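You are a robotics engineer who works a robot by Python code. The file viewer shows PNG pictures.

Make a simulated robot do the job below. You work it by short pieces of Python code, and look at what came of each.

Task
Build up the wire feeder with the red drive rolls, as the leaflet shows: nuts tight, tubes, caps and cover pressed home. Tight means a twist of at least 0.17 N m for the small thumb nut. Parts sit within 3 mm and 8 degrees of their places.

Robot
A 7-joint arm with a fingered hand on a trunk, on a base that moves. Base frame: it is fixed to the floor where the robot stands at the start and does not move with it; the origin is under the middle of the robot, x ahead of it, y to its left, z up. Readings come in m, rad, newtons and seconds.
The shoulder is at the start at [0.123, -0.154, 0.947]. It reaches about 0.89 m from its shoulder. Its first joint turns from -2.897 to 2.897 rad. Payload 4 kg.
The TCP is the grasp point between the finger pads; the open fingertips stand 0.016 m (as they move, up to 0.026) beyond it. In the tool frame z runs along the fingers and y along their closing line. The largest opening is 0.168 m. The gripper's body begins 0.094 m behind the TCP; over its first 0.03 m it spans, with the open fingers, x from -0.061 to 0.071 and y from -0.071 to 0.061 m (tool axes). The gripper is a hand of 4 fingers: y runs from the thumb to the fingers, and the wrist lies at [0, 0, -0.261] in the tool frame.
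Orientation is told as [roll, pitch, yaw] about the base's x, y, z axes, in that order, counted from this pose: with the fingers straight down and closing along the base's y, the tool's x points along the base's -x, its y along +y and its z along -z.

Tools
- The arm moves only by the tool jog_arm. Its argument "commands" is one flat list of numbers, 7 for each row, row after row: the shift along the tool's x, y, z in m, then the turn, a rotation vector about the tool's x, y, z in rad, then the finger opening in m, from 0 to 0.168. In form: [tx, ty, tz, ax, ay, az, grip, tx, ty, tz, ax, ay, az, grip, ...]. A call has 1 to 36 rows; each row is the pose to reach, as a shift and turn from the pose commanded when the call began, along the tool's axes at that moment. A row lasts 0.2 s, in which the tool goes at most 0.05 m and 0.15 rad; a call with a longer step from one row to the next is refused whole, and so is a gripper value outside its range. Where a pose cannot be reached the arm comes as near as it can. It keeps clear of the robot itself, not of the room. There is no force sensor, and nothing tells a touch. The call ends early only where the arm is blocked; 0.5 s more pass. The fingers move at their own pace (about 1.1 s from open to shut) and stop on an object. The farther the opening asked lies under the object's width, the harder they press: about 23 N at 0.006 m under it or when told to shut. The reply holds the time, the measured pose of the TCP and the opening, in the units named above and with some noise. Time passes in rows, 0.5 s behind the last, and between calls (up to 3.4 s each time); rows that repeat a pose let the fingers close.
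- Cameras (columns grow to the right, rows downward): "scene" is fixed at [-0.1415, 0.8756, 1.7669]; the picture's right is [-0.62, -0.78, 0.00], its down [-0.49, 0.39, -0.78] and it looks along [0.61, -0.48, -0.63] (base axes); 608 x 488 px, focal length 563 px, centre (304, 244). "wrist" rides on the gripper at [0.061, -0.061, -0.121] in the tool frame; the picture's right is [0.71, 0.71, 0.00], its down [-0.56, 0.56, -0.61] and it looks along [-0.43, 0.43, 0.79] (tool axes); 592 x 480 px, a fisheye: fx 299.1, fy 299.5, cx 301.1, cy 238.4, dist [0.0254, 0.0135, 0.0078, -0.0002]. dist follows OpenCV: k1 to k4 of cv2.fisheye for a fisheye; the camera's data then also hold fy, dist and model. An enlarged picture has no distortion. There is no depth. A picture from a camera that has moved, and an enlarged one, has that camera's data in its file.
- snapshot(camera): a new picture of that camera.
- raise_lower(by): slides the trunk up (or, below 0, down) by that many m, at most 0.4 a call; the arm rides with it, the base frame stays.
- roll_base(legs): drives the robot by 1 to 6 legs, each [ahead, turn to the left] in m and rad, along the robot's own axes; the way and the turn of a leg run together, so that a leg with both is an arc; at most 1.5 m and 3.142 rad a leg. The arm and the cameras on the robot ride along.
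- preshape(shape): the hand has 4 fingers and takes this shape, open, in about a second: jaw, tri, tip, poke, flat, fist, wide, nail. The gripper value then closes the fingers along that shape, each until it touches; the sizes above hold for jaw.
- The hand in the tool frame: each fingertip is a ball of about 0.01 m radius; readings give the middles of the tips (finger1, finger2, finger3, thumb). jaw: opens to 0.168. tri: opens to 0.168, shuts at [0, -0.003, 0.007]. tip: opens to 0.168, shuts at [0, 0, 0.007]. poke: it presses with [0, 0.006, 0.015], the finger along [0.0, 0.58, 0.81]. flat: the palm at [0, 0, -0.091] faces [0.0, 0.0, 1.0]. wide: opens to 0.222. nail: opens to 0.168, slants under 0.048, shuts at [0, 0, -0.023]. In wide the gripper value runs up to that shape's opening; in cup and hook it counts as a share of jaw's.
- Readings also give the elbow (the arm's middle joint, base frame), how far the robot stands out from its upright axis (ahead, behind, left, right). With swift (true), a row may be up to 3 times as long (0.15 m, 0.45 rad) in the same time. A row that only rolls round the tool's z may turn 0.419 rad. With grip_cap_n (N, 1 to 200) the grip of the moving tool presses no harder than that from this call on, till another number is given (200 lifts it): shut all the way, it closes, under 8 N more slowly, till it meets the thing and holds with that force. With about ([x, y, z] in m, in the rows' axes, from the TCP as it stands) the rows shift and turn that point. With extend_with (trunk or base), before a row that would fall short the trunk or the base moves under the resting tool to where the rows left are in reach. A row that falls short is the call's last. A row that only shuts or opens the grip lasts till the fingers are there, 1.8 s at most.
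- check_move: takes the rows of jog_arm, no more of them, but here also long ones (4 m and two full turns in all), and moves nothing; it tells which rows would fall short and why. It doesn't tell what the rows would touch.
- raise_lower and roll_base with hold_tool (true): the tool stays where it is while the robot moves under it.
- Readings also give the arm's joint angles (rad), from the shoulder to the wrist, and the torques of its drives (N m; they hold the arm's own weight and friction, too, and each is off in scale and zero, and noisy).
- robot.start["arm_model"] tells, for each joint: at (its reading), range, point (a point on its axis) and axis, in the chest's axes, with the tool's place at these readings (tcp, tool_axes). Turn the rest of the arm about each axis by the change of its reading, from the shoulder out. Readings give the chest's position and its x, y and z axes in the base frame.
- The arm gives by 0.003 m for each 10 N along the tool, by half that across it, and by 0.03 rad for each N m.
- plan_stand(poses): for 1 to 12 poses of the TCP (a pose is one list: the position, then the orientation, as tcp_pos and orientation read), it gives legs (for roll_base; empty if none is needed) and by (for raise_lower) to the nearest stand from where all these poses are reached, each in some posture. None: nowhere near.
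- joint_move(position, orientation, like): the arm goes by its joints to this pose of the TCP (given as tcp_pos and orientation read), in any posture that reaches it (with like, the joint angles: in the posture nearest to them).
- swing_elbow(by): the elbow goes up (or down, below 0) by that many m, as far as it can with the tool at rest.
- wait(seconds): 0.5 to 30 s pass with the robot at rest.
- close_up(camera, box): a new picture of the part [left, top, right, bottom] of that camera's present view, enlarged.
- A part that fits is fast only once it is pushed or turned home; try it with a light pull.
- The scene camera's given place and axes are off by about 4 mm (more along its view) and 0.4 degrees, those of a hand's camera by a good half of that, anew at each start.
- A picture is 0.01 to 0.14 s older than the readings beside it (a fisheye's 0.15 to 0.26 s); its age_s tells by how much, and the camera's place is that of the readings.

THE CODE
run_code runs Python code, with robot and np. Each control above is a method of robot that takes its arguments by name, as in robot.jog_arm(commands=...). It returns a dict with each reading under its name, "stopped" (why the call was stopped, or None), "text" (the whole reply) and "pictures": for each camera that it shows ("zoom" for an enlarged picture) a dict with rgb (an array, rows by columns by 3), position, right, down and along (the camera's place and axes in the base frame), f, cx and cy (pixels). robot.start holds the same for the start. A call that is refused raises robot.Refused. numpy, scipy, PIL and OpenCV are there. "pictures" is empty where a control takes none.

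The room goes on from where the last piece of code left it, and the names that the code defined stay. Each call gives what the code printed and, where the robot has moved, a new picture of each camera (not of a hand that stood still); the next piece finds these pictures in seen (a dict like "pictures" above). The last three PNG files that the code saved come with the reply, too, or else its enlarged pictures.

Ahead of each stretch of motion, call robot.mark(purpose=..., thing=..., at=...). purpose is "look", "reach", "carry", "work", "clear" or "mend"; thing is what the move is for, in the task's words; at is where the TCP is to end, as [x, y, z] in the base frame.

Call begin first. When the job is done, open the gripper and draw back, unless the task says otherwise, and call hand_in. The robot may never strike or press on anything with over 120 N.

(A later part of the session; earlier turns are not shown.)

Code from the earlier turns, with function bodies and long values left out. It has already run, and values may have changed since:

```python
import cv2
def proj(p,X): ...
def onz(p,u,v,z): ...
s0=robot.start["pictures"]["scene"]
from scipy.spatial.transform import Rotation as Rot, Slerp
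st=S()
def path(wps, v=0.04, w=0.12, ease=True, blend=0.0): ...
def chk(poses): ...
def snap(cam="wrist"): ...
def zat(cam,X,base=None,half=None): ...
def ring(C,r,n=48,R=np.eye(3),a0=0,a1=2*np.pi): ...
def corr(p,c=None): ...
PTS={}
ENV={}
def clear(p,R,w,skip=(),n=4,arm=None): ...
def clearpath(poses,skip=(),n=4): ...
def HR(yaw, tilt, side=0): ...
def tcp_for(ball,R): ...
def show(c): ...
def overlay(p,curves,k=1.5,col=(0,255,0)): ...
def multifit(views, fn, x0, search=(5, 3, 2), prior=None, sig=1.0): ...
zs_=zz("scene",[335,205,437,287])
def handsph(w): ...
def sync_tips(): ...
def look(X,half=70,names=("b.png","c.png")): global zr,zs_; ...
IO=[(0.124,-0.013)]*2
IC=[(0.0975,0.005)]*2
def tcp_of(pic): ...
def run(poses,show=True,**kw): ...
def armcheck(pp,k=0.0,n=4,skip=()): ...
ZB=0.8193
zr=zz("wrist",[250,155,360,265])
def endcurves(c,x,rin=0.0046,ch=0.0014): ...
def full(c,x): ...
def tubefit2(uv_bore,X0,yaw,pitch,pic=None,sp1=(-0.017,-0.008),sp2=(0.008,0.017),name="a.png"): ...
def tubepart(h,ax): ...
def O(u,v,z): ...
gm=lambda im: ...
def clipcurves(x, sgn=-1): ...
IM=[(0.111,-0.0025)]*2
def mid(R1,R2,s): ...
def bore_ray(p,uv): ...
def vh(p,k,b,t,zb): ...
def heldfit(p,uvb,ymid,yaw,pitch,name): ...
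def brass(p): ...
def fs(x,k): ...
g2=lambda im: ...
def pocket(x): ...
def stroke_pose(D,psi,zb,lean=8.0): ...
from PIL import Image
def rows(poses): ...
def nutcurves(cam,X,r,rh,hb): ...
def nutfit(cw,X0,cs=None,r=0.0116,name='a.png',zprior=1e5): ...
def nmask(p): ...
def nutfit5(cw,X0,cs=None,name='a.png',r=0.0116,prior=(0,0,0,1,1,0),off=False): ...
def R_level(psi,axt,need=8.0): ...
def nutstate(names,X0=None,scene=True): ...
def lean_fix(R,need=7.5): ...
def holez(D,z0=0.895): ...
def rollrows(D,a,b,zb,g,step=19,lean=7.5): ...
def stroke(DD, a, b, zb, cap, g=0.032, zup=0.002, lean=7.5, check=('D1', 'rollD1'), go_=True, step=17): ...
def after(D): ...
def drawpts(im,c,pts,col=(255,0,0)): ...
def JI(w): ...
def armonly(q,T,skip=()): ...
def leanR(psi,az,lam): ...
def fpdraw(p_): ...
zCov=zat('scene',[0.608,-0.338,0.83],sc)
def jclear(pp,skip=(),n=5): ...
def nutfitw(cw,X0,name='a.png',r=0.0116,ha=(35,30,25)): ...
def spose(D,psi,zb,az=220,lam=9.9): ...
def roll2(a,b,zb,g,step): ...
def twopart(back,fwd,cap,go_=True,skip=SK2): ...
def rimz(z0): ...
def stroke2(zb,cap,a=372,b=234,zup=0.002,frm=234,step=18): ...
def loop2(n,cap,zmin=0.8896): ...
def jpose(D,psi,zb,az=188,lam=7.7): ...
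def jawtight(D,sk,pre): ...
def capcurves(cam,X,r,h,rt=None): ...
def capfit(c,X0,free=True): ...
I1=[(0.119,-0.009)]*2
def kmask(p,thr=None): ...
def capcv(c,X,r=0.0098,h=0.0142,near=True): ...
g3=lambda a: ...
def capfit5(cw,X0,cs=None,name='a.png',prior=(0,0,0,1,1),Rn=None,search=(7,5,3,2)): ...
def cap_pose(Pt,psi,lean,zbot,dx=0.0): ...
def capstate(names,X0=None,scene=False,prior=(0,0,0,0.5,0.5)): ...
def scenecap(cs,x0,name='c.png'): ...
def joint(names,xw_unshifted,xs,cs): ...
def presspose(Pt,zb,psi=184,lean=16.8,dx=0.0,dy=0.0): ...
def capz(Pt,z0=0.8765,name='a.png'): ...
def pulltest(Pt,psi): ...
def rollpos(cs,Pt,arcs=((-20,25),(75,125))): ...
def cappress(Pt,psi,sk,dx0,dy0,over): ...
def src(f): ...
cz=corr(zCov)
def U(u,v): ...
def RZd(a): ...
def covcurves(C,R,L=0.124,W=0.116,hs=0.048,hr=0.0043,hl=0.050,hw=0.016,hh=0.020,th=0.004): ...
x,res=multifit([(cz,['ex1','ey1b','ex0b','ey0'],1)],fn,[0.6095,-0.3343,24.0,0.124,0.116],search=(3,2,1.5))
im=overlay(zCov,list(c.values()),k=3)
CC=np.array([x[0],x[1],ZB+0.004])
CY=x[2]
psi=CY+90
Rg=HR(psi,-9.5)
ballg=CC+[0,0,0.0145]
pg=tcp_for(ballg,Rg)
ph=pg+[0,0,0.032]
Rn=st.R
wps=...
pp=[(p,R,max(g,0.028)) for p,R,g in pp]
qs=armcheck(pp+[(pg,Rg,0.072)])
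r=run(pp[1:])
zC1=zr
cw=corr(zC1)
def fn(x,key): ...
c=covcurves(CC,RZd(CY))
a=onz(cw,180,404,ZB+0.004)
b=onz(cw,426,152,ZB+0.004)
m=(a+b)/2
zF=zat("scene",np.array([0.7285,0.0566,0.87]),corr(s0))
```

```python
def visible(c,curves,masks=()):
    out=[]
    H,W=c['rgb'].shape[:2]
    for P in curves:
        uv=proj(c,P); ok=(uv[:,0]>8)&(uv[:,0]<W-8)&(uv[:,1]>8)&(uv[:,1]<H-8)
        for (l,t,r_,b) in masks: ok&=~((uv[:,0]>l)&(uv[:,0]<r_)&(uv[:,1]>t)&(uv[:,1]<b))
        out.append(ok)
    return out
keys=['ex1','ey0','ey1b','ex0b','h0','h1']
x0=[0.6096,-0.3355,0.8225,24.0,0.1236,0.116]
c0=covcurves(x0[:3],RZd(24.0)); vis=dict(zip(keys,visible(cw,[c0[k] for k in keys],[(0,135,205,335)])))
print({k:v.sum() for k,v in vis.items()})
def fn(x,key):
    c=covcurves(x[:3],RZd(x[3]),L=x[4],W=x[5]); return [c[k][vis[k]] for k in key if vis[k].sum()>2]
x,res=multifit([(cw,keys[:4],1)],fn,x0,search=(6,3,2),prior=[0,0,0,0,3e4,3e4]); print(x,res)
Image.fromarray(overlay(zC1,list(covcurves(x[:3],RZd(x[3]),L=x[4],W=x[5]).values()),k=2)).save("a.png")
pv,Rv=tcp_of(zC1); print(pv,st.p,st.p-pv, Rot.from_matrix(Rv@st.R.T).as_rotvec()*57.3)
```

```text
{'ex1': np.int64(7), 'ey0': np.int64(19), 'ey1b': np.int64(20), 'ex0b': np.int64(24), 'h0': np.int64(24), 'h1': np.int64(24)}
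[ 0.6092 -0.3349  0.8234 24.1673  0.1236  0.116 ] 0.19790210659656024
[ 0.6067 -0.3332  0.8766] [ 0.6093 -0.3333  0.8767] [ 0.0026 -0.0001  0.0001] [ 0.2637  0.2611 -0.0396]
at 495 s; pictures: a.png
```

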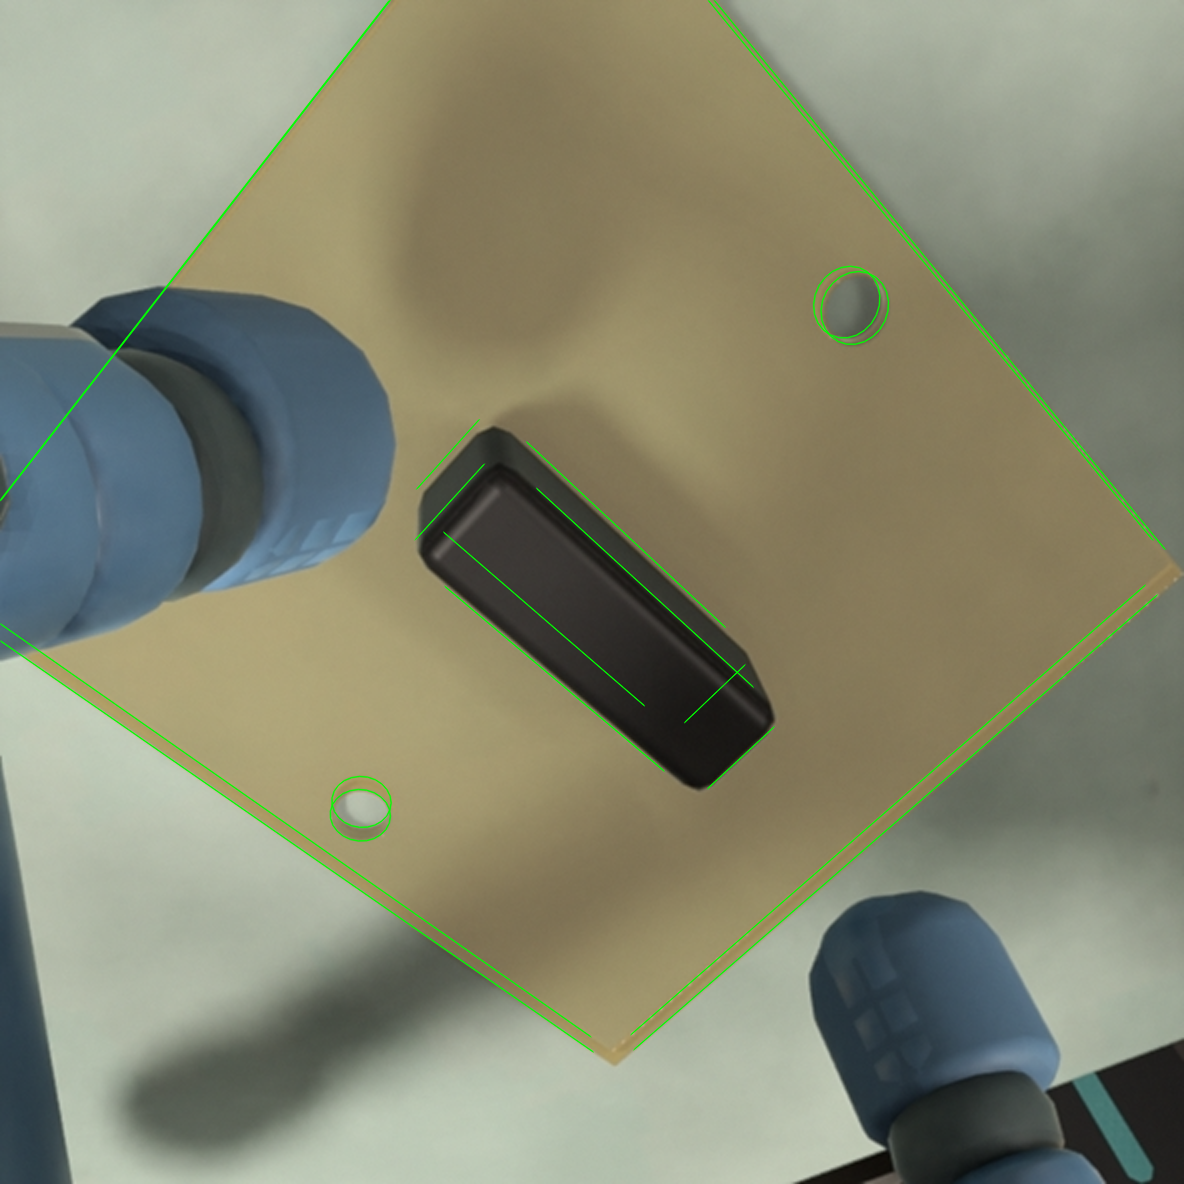

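```python
CC=np.array([0.6092,-0.3349,0.8234]); CY=24.17
dv=st.p-pv
Rg=HR(CY+90,-9.0); pg=tcp_for(CC+[0,0,0.015],Rg)+dv
pp=path([(pg+[0,0,0.008],Rg,0.062,0.016),(pg,Rg,0.058,0.008)])
print(len(pp),show(clearpath(pp,n=5)))
robot.mark(purpose="reach",thing="cover",at=[float(v) for v in pg])
r=run(pp+[(pg,Rg,0.0)]*3,grip_cap_n=3)
look(CC+[0,0,0.01],half=120)
```

```text
4 coverh/f2 2.3 cover/f2 4.9 bench/f2 8.9 opt/idle1 21.8 tray2/idle3 23.5
stopped None | tcp [ 0.6109 -0.3343  0.8464] rpy [-0.001, 0.152, 1.99] w 0.0462 | err mm [-0.5 -0.3  1. ] rot [ 0.005  0.001 -0.002]
  q [1.265, 0.829, 0.07, 2.187, 0.122, 0.757, 2.112] tau [0.16, -0.31, -7.89, -6.69, 0.21, -0.33, -0.03] elbow [0.3882, -0.1707, 1.2577] chest [0.1814, -0.2522, 0.999]
  tips [[0.1155, 0.0003, -0.0046], [0.0003, 0.0325, 0.0072], [-0.1135, -0.0003, -0.0034], [0.0005, -0.0331, 0.0073]]
at 497 s; pictures: scene, wrist, b.png, c.png
```

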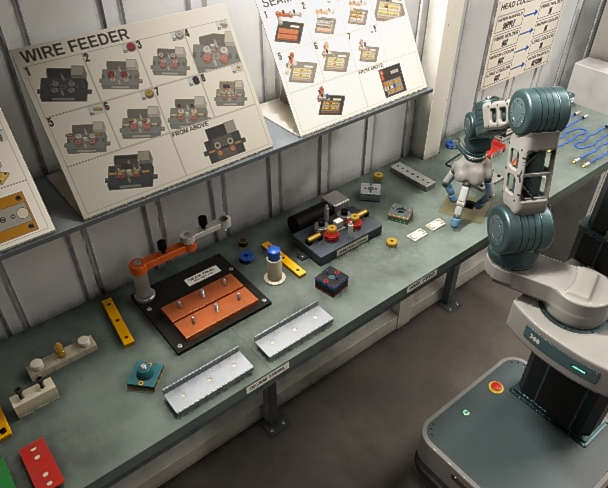

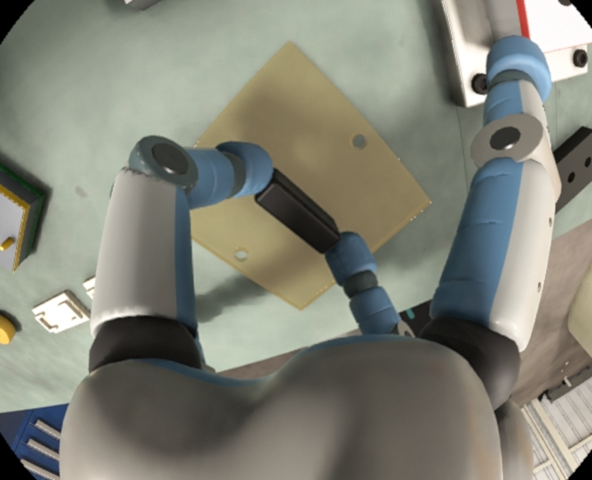

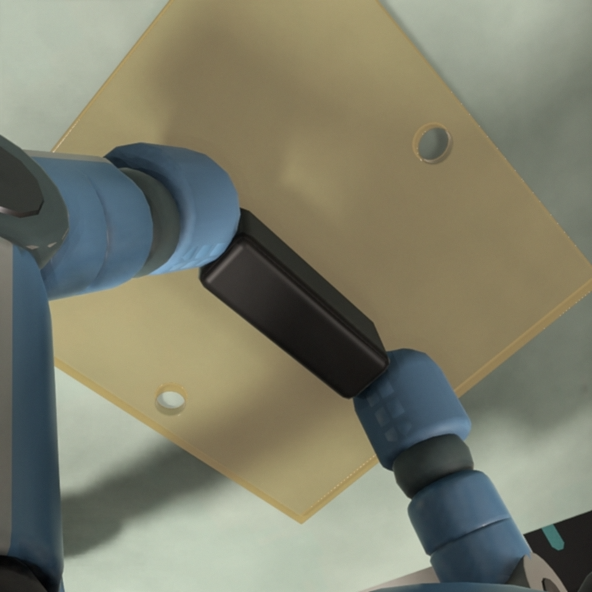

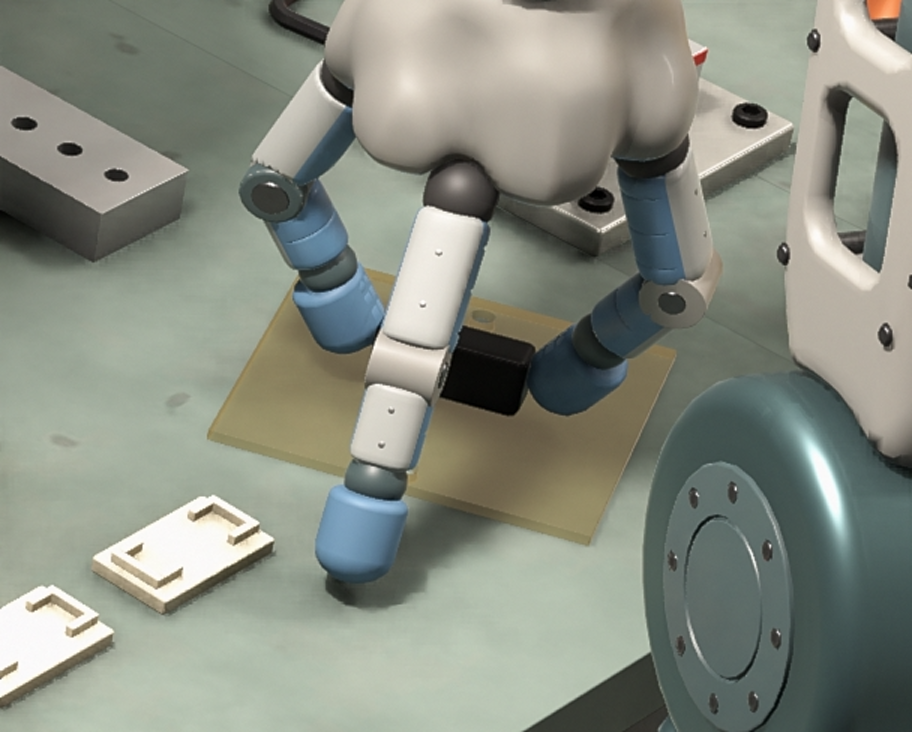

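```python
st.held=0.046
p0=st.p.copy()
robot.mark(purpose="carry",thing="cover",at=[float(v) for v in p0+[0,0,0.04]])
r=run([(p0+[0,0,0.004],Rg,0),(p0+[0,0,0.012],Rg,0)],show=False,grip_cap_n=3.6)
r=run([(p0+[0,0,0.022],Rg,0),(p0+[0,0.002,0.034],Rg,0),(p0+[0,0.006,0.044],Rg,0)],grip_cap_n=10)
look(CC+[0,0.006,0.054],half=120)
```

```text
stopped None | tcp [ 0.6096 -0.3275  0.8923] rpy [-0.001, 0.152, 1.99] w 0.047 | err mm [-1.8  0.5  2.9] rot [ 0.005  0.001 -0.002]
  q [1.29, 0.766, -0.037, 2.133, 0.154, 0.918, 2.112] tau [0.17, -0.21, -7.77, -7.53, 0.32, -0.18, 0.03] elbow [0.3639, -0.1571, 1.2617] chest [0.1816, -0.2522, 0.9985]
  tips [[0.1022, -0.0001, 0.0031], [0.0003, 0.0325, 0.0072], [-0.1024, -0.0004, 0.004], [0.0005, -0.0312, 0.006]]
at 499 s; pictures: scene, wrist, b.png, c.png
```

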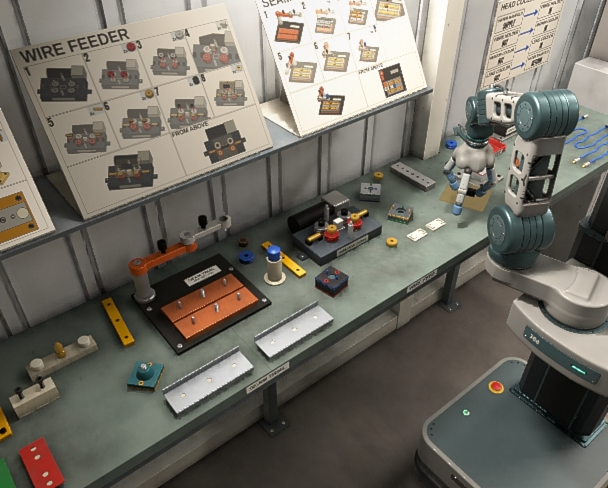

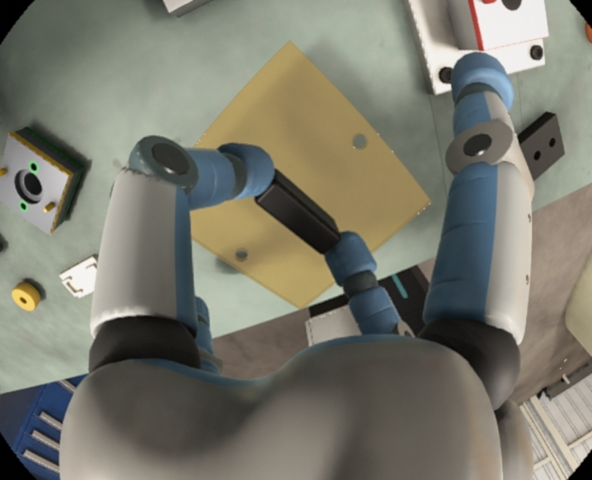

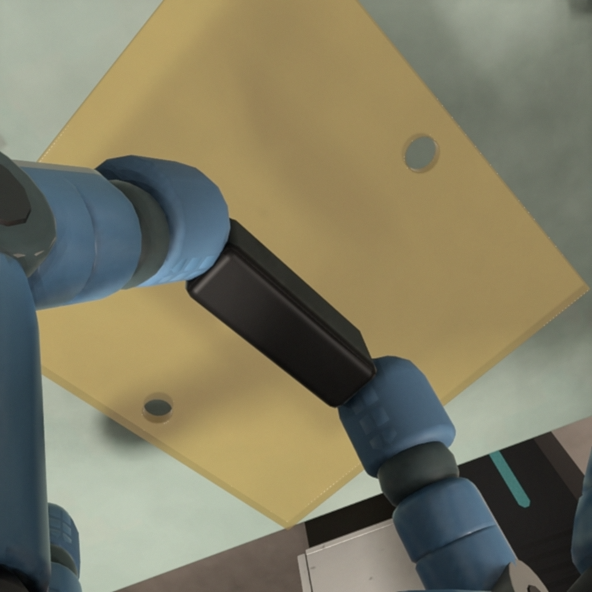

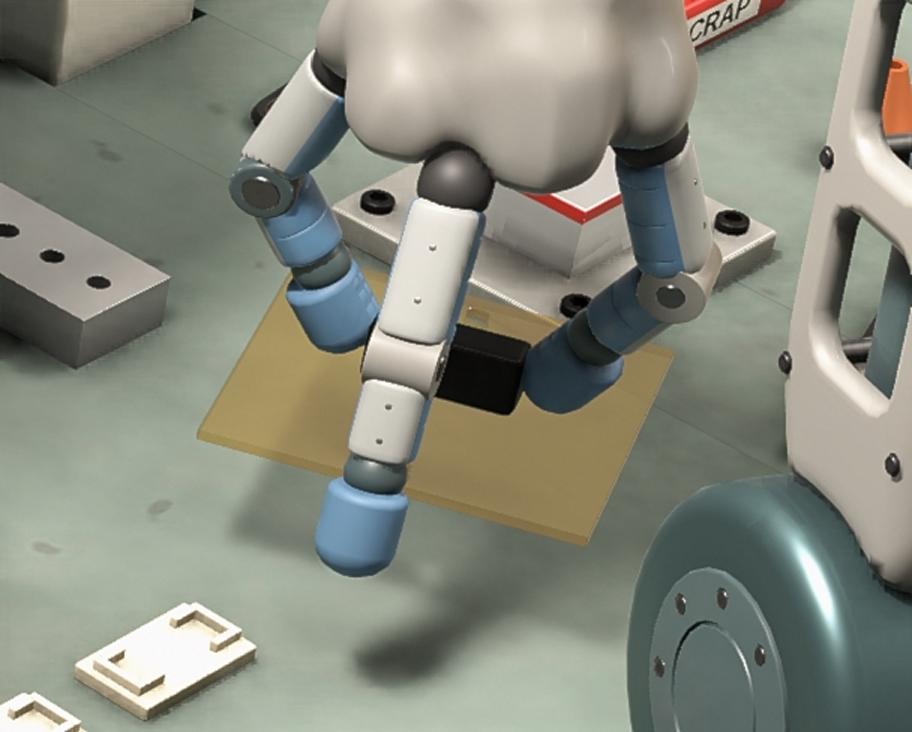

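```python
def covfit(pic,C0,Rc0,keys=('ex1','ey0','ey1b','ex0b'),masks=None,search=(8,4,2),pr=None):
    cw=corr(pic); c0=covcurves(C0,Rc0,L=0.1236)
    pv,Rv=tcp_of(pic)
    # occlusion by the hand model
    Ps,rs,N=handsph(0.046); ok=[i for i,n in enumerate(N) if n in('f2','thumb','idle1','idle3')]; Ps=Ps[ok]@Rv.T+pv; rs=rs[ok]+0.004
    o=np.array(cw['position']); vis={}
    for k,v in zip(keys,visible(cw,[c0[k] for k in keys],masks or ())):
        d=c0[k]-o; L=np.linalg.norm(d,axis=1); d/=L[:,None]
        t=(Ps-o)@d.T; dist=np.sqrt(np.maximum(((Ps-o)**2).sum(1)[:,None]-t**2,0))
        vis[k]=v&~((dist<rs[:,None])&(t<L[None])).any(0)
    def pose(x): return np.array(C0)+x[:3],Rot.from_rotvec(x[3:]).as_matrix()@Rc0
    def fn(x,key):
        c=covcurves(*pose(x),L=0.1236); return [c[k][vis[k]] for k in key if vis[k].sum()>2]
    x,res=multifit([(cw,keys,1)],fn,np.zeros(6),search=search,prior=pr)
    C,Rc=pose(x); print({k:int(v.sum()) for k,v in vis.items()},'res',round(res,2))
    print('C',np.round(C,4),'z-axis',np.round(np.degrees(Rc[:2,2]),2),'yaw',round(np.degrees(np.arctan2(Rc[1,0],Rc[0,0])),2))
    return C,Rc,fn(x,keys)
sync_tips()
zC2=zat("wrist",st.p+[0,0,-0.02],corr(snap()),half=150)
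pv,Rv=tcp_of(zC2)
C0=pv+Rv@[0,0,0.007]-[0,0,0.0155]
C,Rc,cur=covfit(zC2,C0,RZd(CY),keys=('ex1','ey0','ey1b','ex0b','h0'))
Image.fromarray(overlay(zC2,cur+[covcurves(C,Rc)[k] for k in('h1','h1b','h0b')],k=2)).save("a.png")
hC=Rv.T@(C-pv); hR=Rv.T@Rc; print(hC, np.degrees(Rot.from_matrix(hR).as_rotvec()))
```

```text
{'ex1': 13, 'ey0': 24, 'ey1b': 17, 'ex0b': 15, 'h0': 24} res 0.23
C [ 0.6103 -0.3257  0.8698] z-axis [ 0.29 -1.34] yaw 24.14
[-0.0031 -0.0008  0.0202] [-121.8678  121.9622  -10.3181]
at 499 s; pictures: a.png
```

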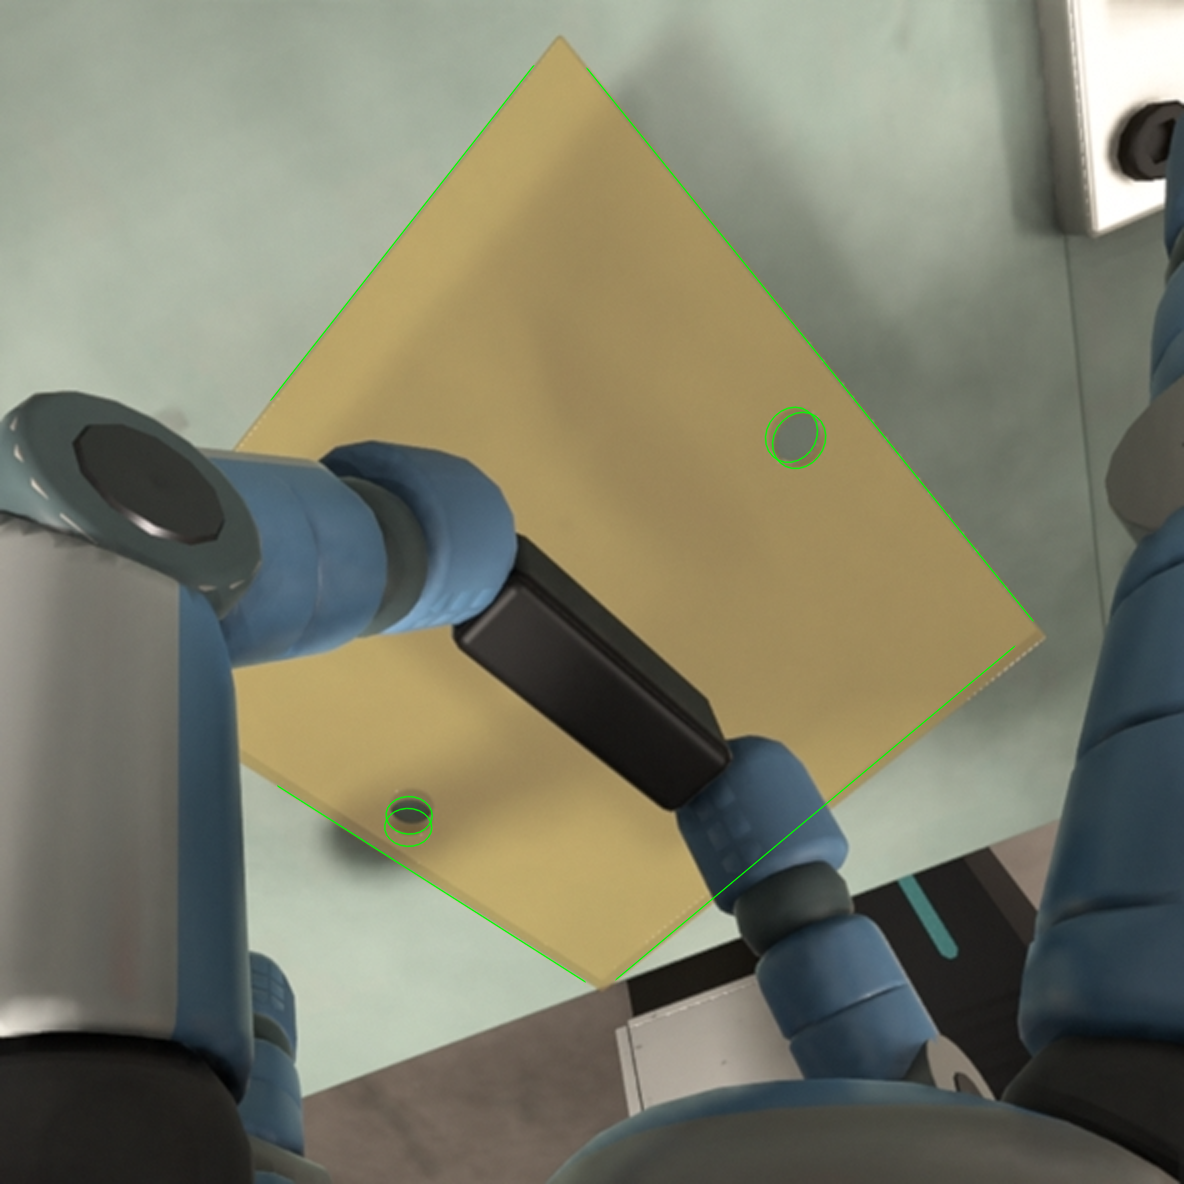

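```python
C,Rc,cur=covfit(zC2,C0,RZd(CY),keys=('ex1','ey0','ey1','ex0','h0'),search=(8,4,2,1.5))
Image.fromarray(overlay(zC2,cur+[covcurves(C,Rc)[k] for k in('h1','h1b','h0b')],k=2)).save("a.png")
hC=Rv.T@(C-pv); hR=Rv.T@Rc; print(hC, np.degrees(Rot.from_matrix(hR).as_rotvec()))
# check of the method on the earlier picture with the cover flat on the bench
C1,Rc1,cur=covfit(zC1,CC,RZd(CY),keys=('ex1','ey0','ey1','ex0'),masks=[(0,135,205,335)],search=(4,2,1.5))
```

```text
{'ex1': 13, 'ey0': 24, 'ey1': 17, 'ex0': 16, 'h0': 24} res 0.19
C [ 0.6103 -0.3257  0.8679] z-axis [-0.59  0.49] yaw 24.14
[-0.0034 -0.0008  0.022 ] [-122.9499  123.0224   -8.1548]
{'ex1': 8, 'ey0': 19, 'ey1': 17, 'ex0': 16} res 0.1
C [ 0.6092 -0.335   0.8236] z-axis [0.02 0.13] yaw 24.09
at 499 s; pictures: a.png
```

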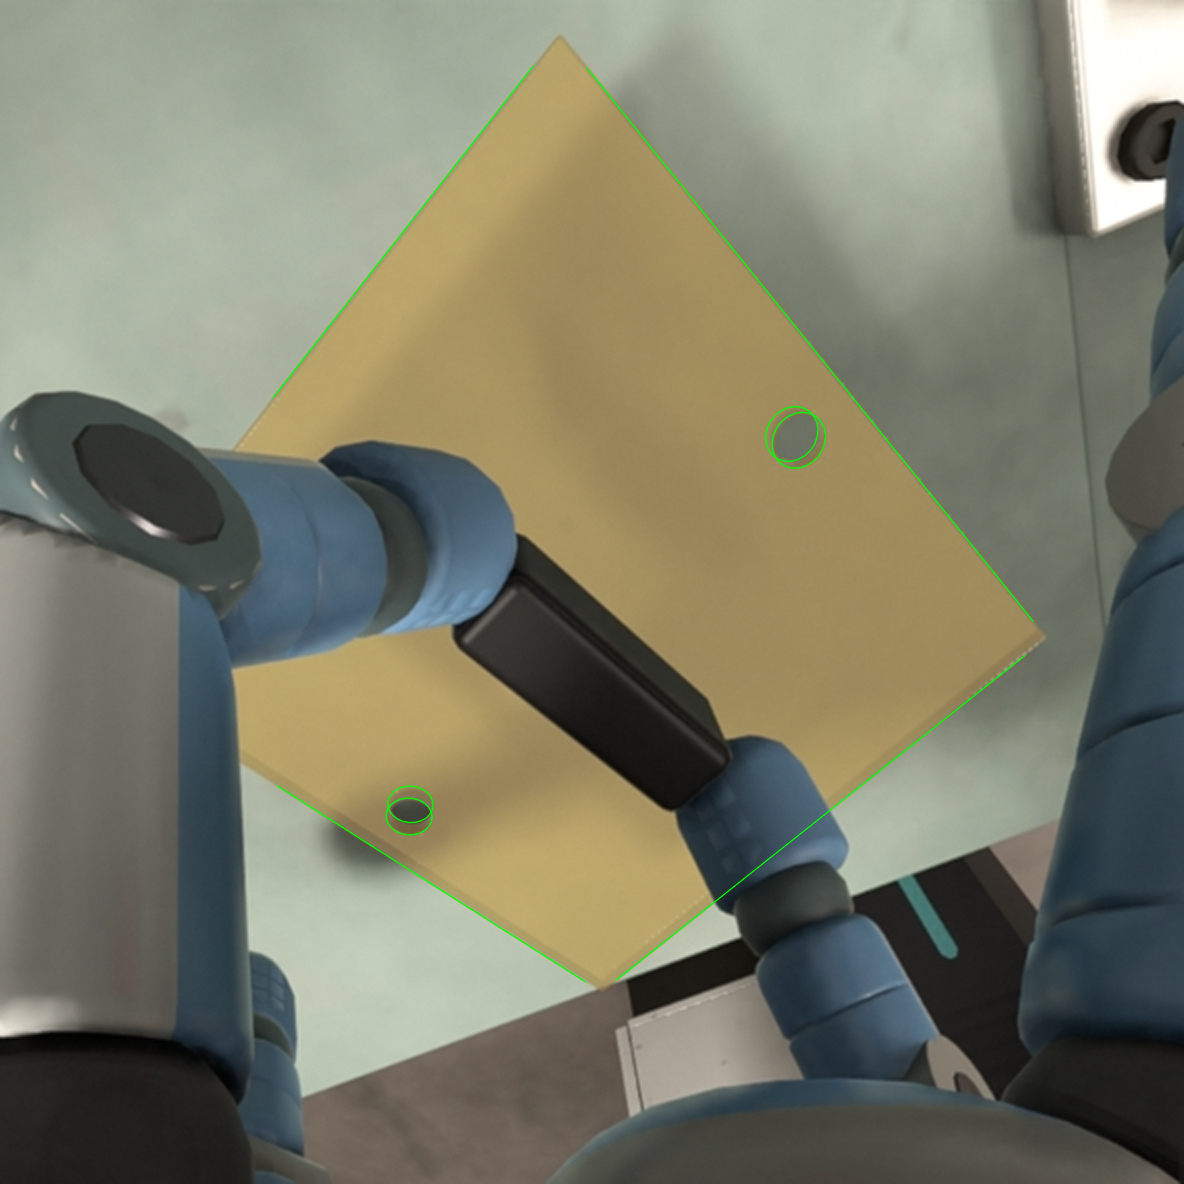

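```python
print(ENV['shelf'], ENV.get('leaf0'))
FCm=(np.array(PTS['PF'])+np.array(PTS['PB']))/2; fy=np.degrees(np.arctan2(*(np.array(PTS['PB'])-PTS['PF'])[[1,0]])); print(PTS['PF'],PTS['PB'],FCm,fy)
ENV.pop('cover',None); ENV.pop('coverh',None)
g=np.array([[a,b,c] for a in np.linspace(-0.062,0.062,32) for b in np.linspace(-0.058,0.058,30) for c in (-0.004,)])
g=g[np.minimum(np.hypot(g[:,0],g[:,1]-0.048),np.hypot(g[:,0],g[:,1]+0.048))>0.0043]
st.part=hC+g@hR.T
for lam in (10,11,12,13):
    R=HR(180.35,-lam)
    Rc_=R@hR
    for zc in (0.9015,0.912,0.921):
        p=np.array([FCm[0],FCm[1],zc])-R@hC
        print(lam,zc,np.round(np.degrees(Rc_[:2,2]),1),round(np.degrees(np.arctan2(Rc_[1,0],Rc_[0,0])),2),'wrist',np.round(p+R@[0,0,-0.261],4),show(clear(p,R,0.046,n=4)))
```

```text
('box', array([0.8275, 0.523 , 1.164 ]), array([0.1025, 0.777 , 0.006 ]), 0) ('box', array([0.8285, 0.53  , 1.191 ]), array([0.1015, 0.77  , 0.02  ]), 0)
[0.6807 0.0563 0.9081] [0.7765 0.0568 0.9083] [0.7286 0.0566 0.9082] 0.31479185989790315
10 0.9015 [-2.  -0.4] 90.42 wrist [0.6828 0.0555 1.1808] shelf/wrist -3.4 leaf0/wrist -2.8 postF/part -0.6 postB/part 1.3
10 0.912 [-2.  -0.4] 90.42 wrist [0.6828 0.0555 1.1913] shelf/j7 -6.2 leaf0/wrist -2.8 pinF/part 2.3 pinB/part 2.6
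10 0.921 [-2.  -0.4] 90.42 wrist [0.6828 0.0555 1.2003] shelf/j7 -6.9 leaf0/j7 -3.3 pinF/part 6.9 pinB/part 10.1
11 0.9015 [-3.  -0.4] 90.43 wrist [0.6779 0.0554 1.18  ] postF/part -0.6 shelf/wrist 1.1 leaf0/wrist 2.1 postB/part 2.1
11 0.912 [-3.  -0.4] 90.43 wrist [0.6779 0.0554 1.1905] shelf/j7 -2.0 leaf0/wrist 2.1 pinF/part 2.3 pinB/part 2.9
11 0.921 [-3.  -0.4] 90.43 wrist [0.6779 0.0554 1.1995] shelf/j7 -2.7 leaf0/j7 0.9 pinF/part 5.9 pinB/part 10.8
12 0.9015 [-4.  -0.4] 90.43 wrist [0.6731 0.0554 1.1791] postF/part -0.7 pinF/part 2.2 pinB/part 2.4 postB/part 2.8
12 0.912 [-4.  -0.4] 90.43 wrist [0.6731 0.0554 1.1896] pinF/part 2.2 shelf/j7 2.3 pinB/part 3.3 postF/part 6.5
12 0.921 [-4.  -0.4] 90.43 wrist [0.6731 0.0554 1.1986] shelf/j7 1.4 pinF/part 5.0 leaf0/j7 5.1 pinB/part 11.6
13 0.9015 [-5.  -0.4] 90.44 wrist [0.6682 0.0554 1.178 ] postF/part -0.9 pinF/part 2.0 pinB/part 2.4 nut2/part 2.5
13 0.912 [-5.  -0.4] 90.44 wrist [0.6682 0.0554 1.1885] pinF/part 2.0 pinB/part 3.9 postF/part 5.6 shelf/j7 6.5
13 0.921 [-5.  -0.4] 90.44 wrist [0.6682 0.0554 1.1975] pinF/part 4.1 shelf/j7 5.6 leaf0/j7 9.3 pinB/part 12.3
at 499 s; pictures: none, as the robot has not moved
```

```python
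Rp=HR(180.25,-12.6); 
off=np.array([0.002,0,-0.001])
phv=np.array([FCm[0],FCm[1],0.9225])-Rp@hC+off
R1=st.R.copy()
wps=[(np.array([0.615,-0.27,0.93]),mid(R1,Rp,0.15),0,0.035),(np.array([0.675,-0.08,0.952]),mid(R1,Rp,0.85),0,0.045),(phv+[-0.012,-0.045,0.004],Rp,0,0.04),(phv,Rp,0,0.025)]
pp=path(wps,w=0.13,blend=0.8)
print(len(pp),show(clearpath(pp,n=8))); qs=armcheck(pp); print(chk(pp)); print(phv)
```

```text
14 shelf/j7 1.9 pinF/part 4.5 leaf0/j7 5.6 pinB/part 12.2 postF/part 15.2 nut2/part 22.4 cap2/part 37.1 bench/idle3 43.0
end q [0.89 0.28 0.27 1.58 0.19 1.08 1.8 ] j5 at [0.6018 0.0399 1.2184] shelf/j7 1.9 pinF/part 4.5 leaf0/j7 5.6 pinB/part 12.2
14 rows: every row is in reach
fingertips at the last pose, as now bent (base frame): [[0.828, 0.056, 0.964], [0.73, 0.024, 0.938], [0.629, 0.055, 0.919], [0.729, 0.088, 0.939]]
True
[0.7291 0.0557 0.9437]
at 499 s; pictures: scene, wrist
```

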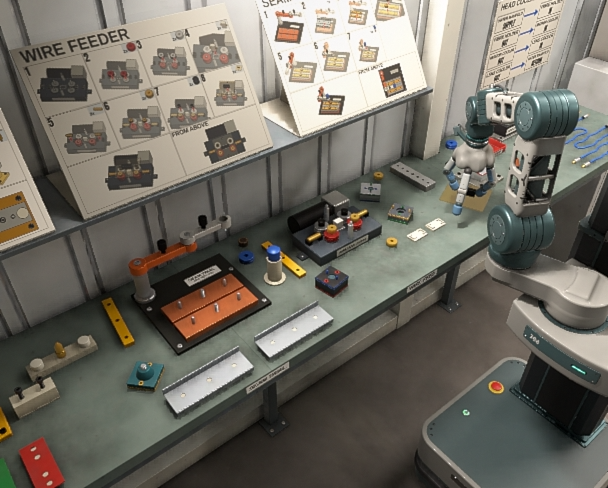

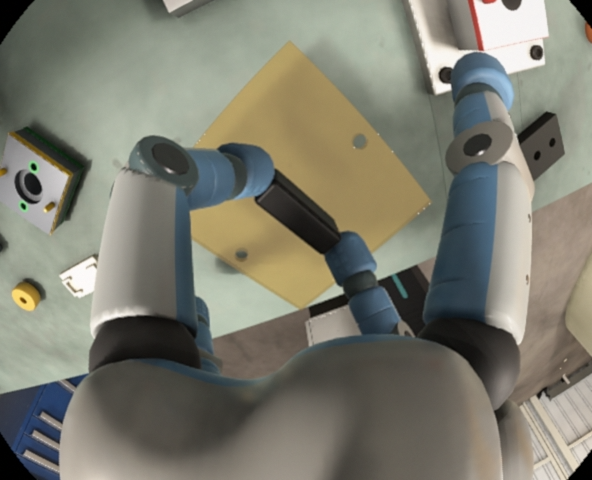

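```python
Rp=HR(180.25,-13.0); off=np.array([0.001,0,-0.0005])
phv=np.array([FCm[0],FCm[1],0.9225])-Rp@hC+off
wps=[(np.array([0.615,-0.27,0.93]),mid(R1,Rp,0.15),0,0.035),(np.array([0.675,-0.08,0.952]),mid(R1,Rp,0.85),0,0.045),(phv+[-0.012,-0.045,0.004],Rp,0,0.04),(phv,Rp,0,0.025)]
pp=path(wps,w=0.13,blend=0.8)
print(len(pp),show(clearpath(pp,n=5)))
robot.mark(purpose="carry",thing="cover",at=[float(v) for v in phv])
r=run(pp)
look(np.array([0.7286,0.0566,0.915]),half=140)
```

```text
14 shelf/j7 4.6 pinF/part 4.7 leaf0/j7 8.1 pinB/part 13.1 postF/part 15.4
stopped None | tcp [0.7265 0.0577 0.9441] rpy [-0.004, 0.225, -3.138] w 0.047 | err mm [-1.4  2.  -0.1] rot [0.004 0.002 0.   ]
  q [0.846, 0.326, 0.265, 1.578, 0.18, 1.082, 1.799] tau [0.0, 0.06, -12.23, -7.72, 0.04, -0.55, 0.02] elbow [0.4005, -0.0454, 1.2453] chest [0.1815, -0.2522, 0.9986]
  tips [[0.0969, 0.0003, 0.0044], [0.0003, 0.0325, 0.0072], [-0.0976, 0.0001, 0.0051], [0.0005, -0.0312, 0.006]]
at 503 s; pictures: scene, wrist, b.png, c.png
```

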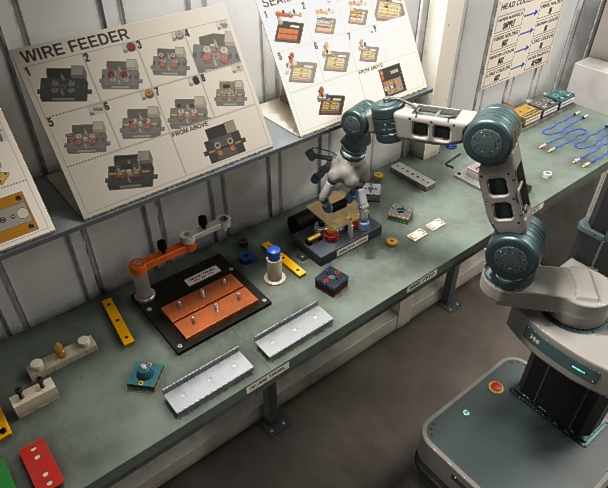

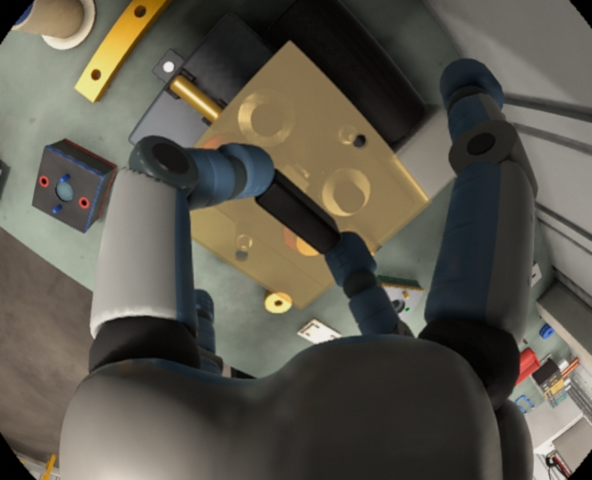

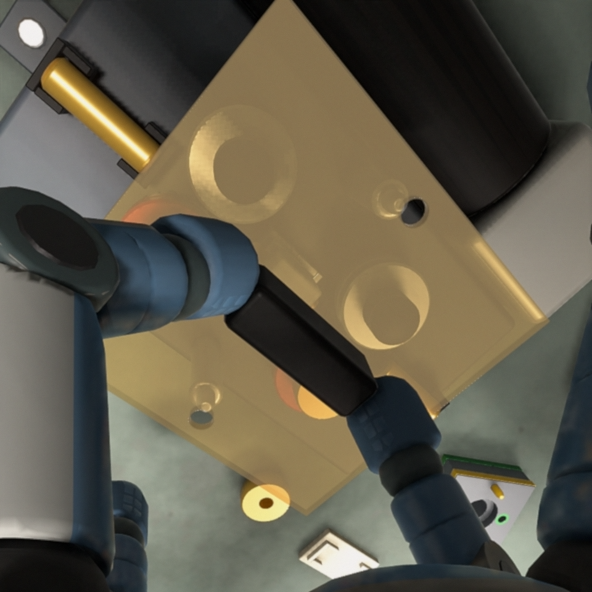

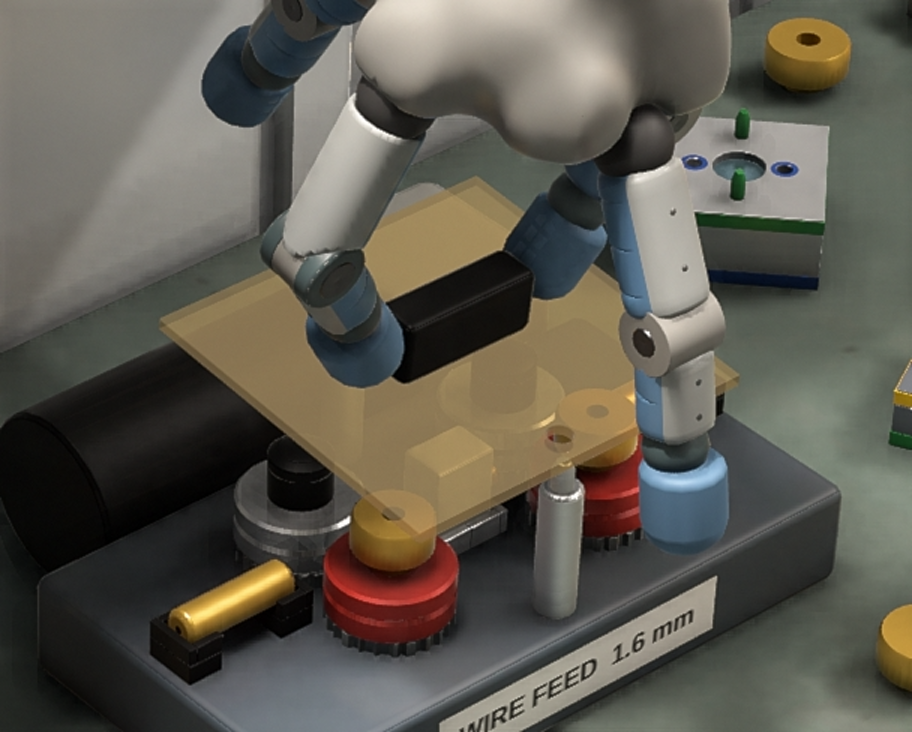

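```python
sync_tips()
wc=corr(snap())
zC3=zat("wrist",np.array([0.7286,0.0566,0.92]),wc,half=150); pv,Rv=tcp_of(zC3)
C,Rc,cur=covfit(zC3,pv+Rv@hC,Rv@hR,keys=('ex1','ey0','ey1','ex0','h0'),search=(3,2,1.5),pr=[300,300,300,30,30,30])
print('pred',pv+Rv@hC, 'hold now',Rv.T@(C-pv))
cc=covcurves(C,Rc,L=0.1236)
def stretch(a):
    a=a.astype(float); lo,hi=np.percentile(a,[3,99.7],axis=(0,1)); return np.clip((a-lo)/(hi-lo)*255,0,255).astype(np.uint8)
ims=[];Zs={}
for n,hk in (('PF','h1'),('PB','h0')):
    z=zat("wrist",np.array(PTS[n])+[0,0,0.004],wc,half=24); Zs[n]=z
    z2=dict(z); z2['rgb']=stretch(z['rgb']); P=np.array(PTS[n])
    ims.append(z2['rgb']); ims.append(overlay(z2,[cc[hk],cc[hk+'b'],ring(P,0.002),ring(P-[0,0,0.0025],0.0035),ring([P[0],P[1],0.8975],0.0065)],k=1))
Image.fromarray(np.vstack([np.hstack(ims[:2]),np.hstack(ims[2:])])).save("a.png")
cs=corr(zs_)
Image.fromarray(overlay(zs_,[cc[k] for k in ('ex1','ey0','ey1','ex0','ey1b','ex1b','h1','h1b','h0')]+[ring(np.array(PTS[n]),0.002) for n in('PF','PB')]+[ring([PTS['PF'][0],PTS['PF'][1],0.8975],0.0065)],k=2)).save("b.png")
```

```text
{'ex1': 13, 'ey0': 24, 'ey1': 16, 'ex0': 15, 'h0': 24} res 0.12
C [0.7283 0.0584 0.9229] z-axis [-4.68 -0.86] yaw 90.29
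pred [0.7281 0.0585 0.9227] hold now [-0.0031 -0.0007  0.022 ]
at 503 s; pictures: a.png, b.png
```

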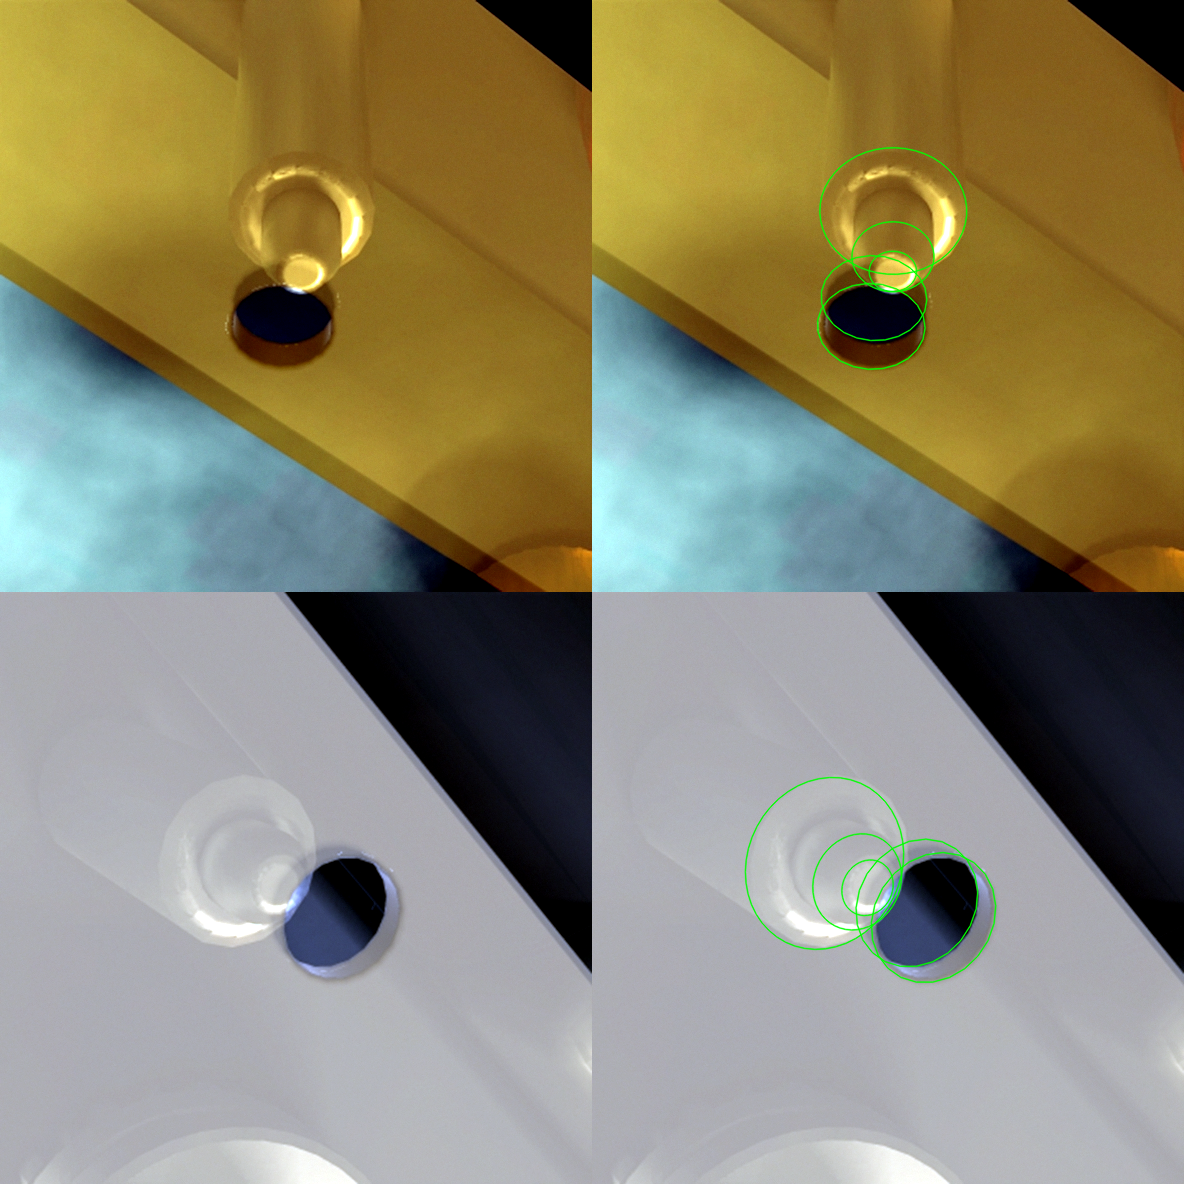

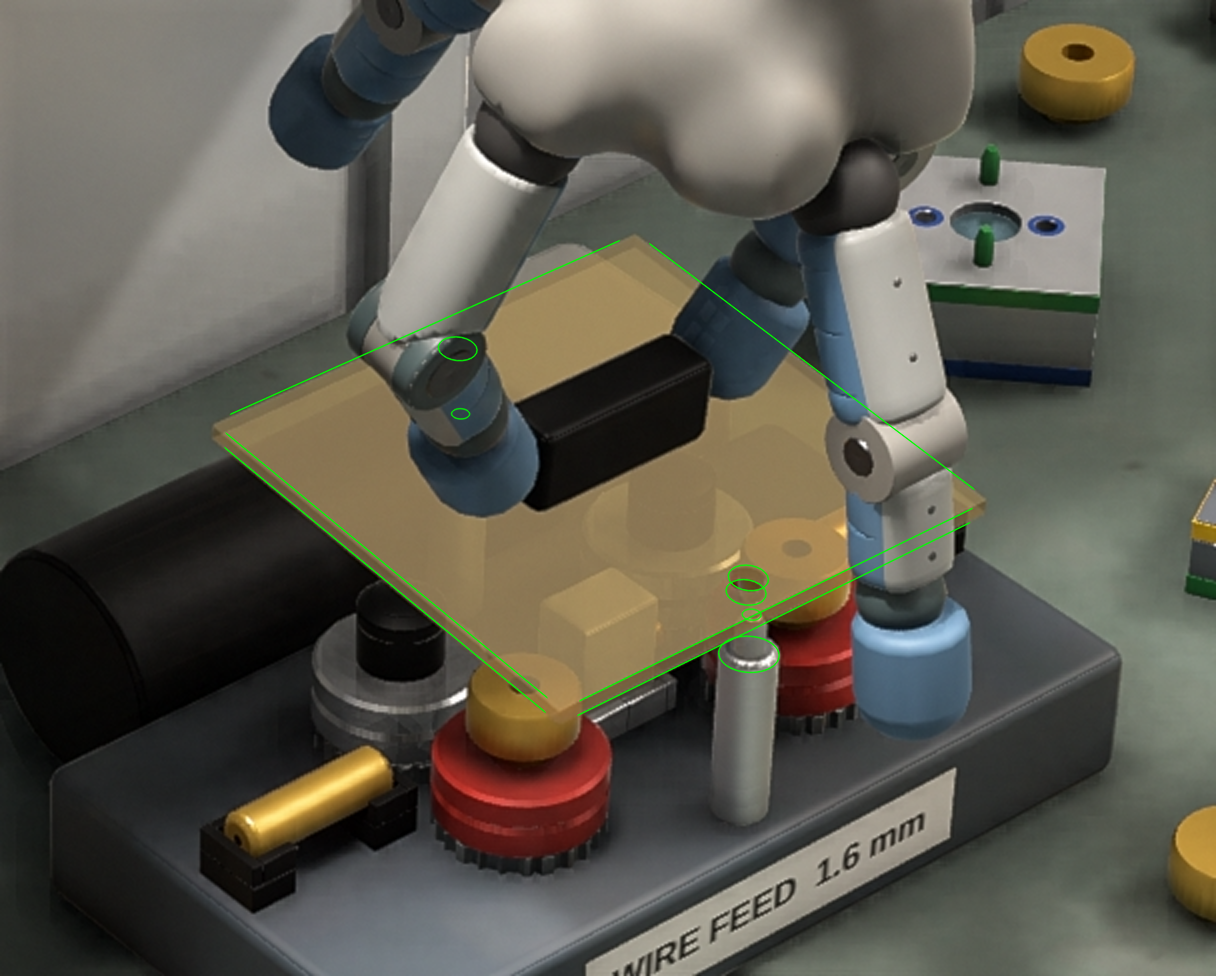

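```python
hC=Rv.T@(C-pv); hR=Rv.T@Rc
dv=st.p-pv; dR=st.R@Rv.T
Rn=Rot.from_rotvec([np.radians(-0.6),0,0]).as_matrix()@st.R
def covp(x,y,z,R): return np.array([x,y,z])-(dR.T@R)@hC+dv
p1=covp(0.7283,0.0567,0.9185,Rn); p2=covp(0.7283,0.0567,0.9135,Rn)
print(st.p,p1,p2)
robot.mark(purpose="carry",thing="cover",at=[float(v) for v in p2])
r=run([((st.p+p1)/2+[0,-0.0005,0],mid(st.R,Rn,0.6),0),(p1,Rn,0),((p1+p2)/2,Rn,0),(p2,Rn,0)])
def covlook(ims=True):
    global zC3,pv,Rv,C,Rc,cc,Zs
    wc=corr(snap())
    zC3=zat("wrist",np.array([0.7286,0.0566,0.915]),wc,half=150); pv,Rv=tcp_of(zC3)
    C,Rc,cur=covfit(zC3,pv+Rv@hC,Rv@hR,keys=('ex1','ey0','ey1','ex0'),search=(6,3,2,1.5),pr=[100,100,100,10,10,10])
    cc=covcurves(C,Rc,L=0.1236); print('hold',Rv.T@(C-pv),'holes',np.round(cc['h1b'][:-1].mean(0),4),np.round(cc['h0b'][:-1].mean(0),4))
    I=[]
    for n,hk in (('PF','h1'),('PB','h0')):
        z=zat("wrist",np.array(PTS[n]),wc,half=24); Zs[n]=z
        z2=dict(z); z2['rgb']=stretch(z['rgb']); P=np.array(PTS[n])
        I.append(z2['rgb']); I.append(overlay(z2,[cc[hk],cc[hk+'b'],ring(P,0.002),ring([P[0],P[1],0.8975],0.0065)],k=1))
    Image.fromarray(np.vstack([np.hstack(I[:2]),np.hstack(I[2:])])).save("a.png")
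    global zs_
    zs_=zat("scene",np.array([0.7286,0.0566,0.90]),corr(s0))
    Image.fromarray(cv2.resize(zs_["rgb"],None,fx=2,fy=2,interpolation=cv2.INTER_CUBIC)).save("b.png")
covlook()
```

```text
[0.7279 0.0557 0.9442] [0.7279 0.0542 0.9399] [0.7279 0.0542 0.9349]
stopped None | tcp [0.728  0.055  0.9361] rpy [0.01, 0.227, -3.135] w 0.047 | err mm [0.1 0.8 1.2] rot [ 0.001 -0.    -0.   ]
  q [0.841, 0.33, 0.274, 1.599, 0.194, 1.054, 1.787] tau [1.02, -0.22, -12.0, -8.3, 0.23, -0.35, -0.05] elbow [0.4034, -0.0405, 1.2411] chest [0.1815, -0.2521, 0.9986]
  tips [[0.0969, 0.0003, 0.0044], [0.0003, 0.0325, 0.0072], [-0.0976, 0.0001, 0.0051], [0.0005, -0.0312, 0.006]]
{'ex1': 13, 'ey0': 24, 'ey1': 16, 'ex0': 15} res 0.07
C [0.729  0.0554 0.9141] z-axis [-4.66  0.03] yaw 90.3
hold [-0.0032 -0.0008  0.0221] holes [0.6815 0.0551 0.9062] [0.7771 0.0556 0.914 ]
at 504 s; pictures: scene, wrist, a.png, b.png
```

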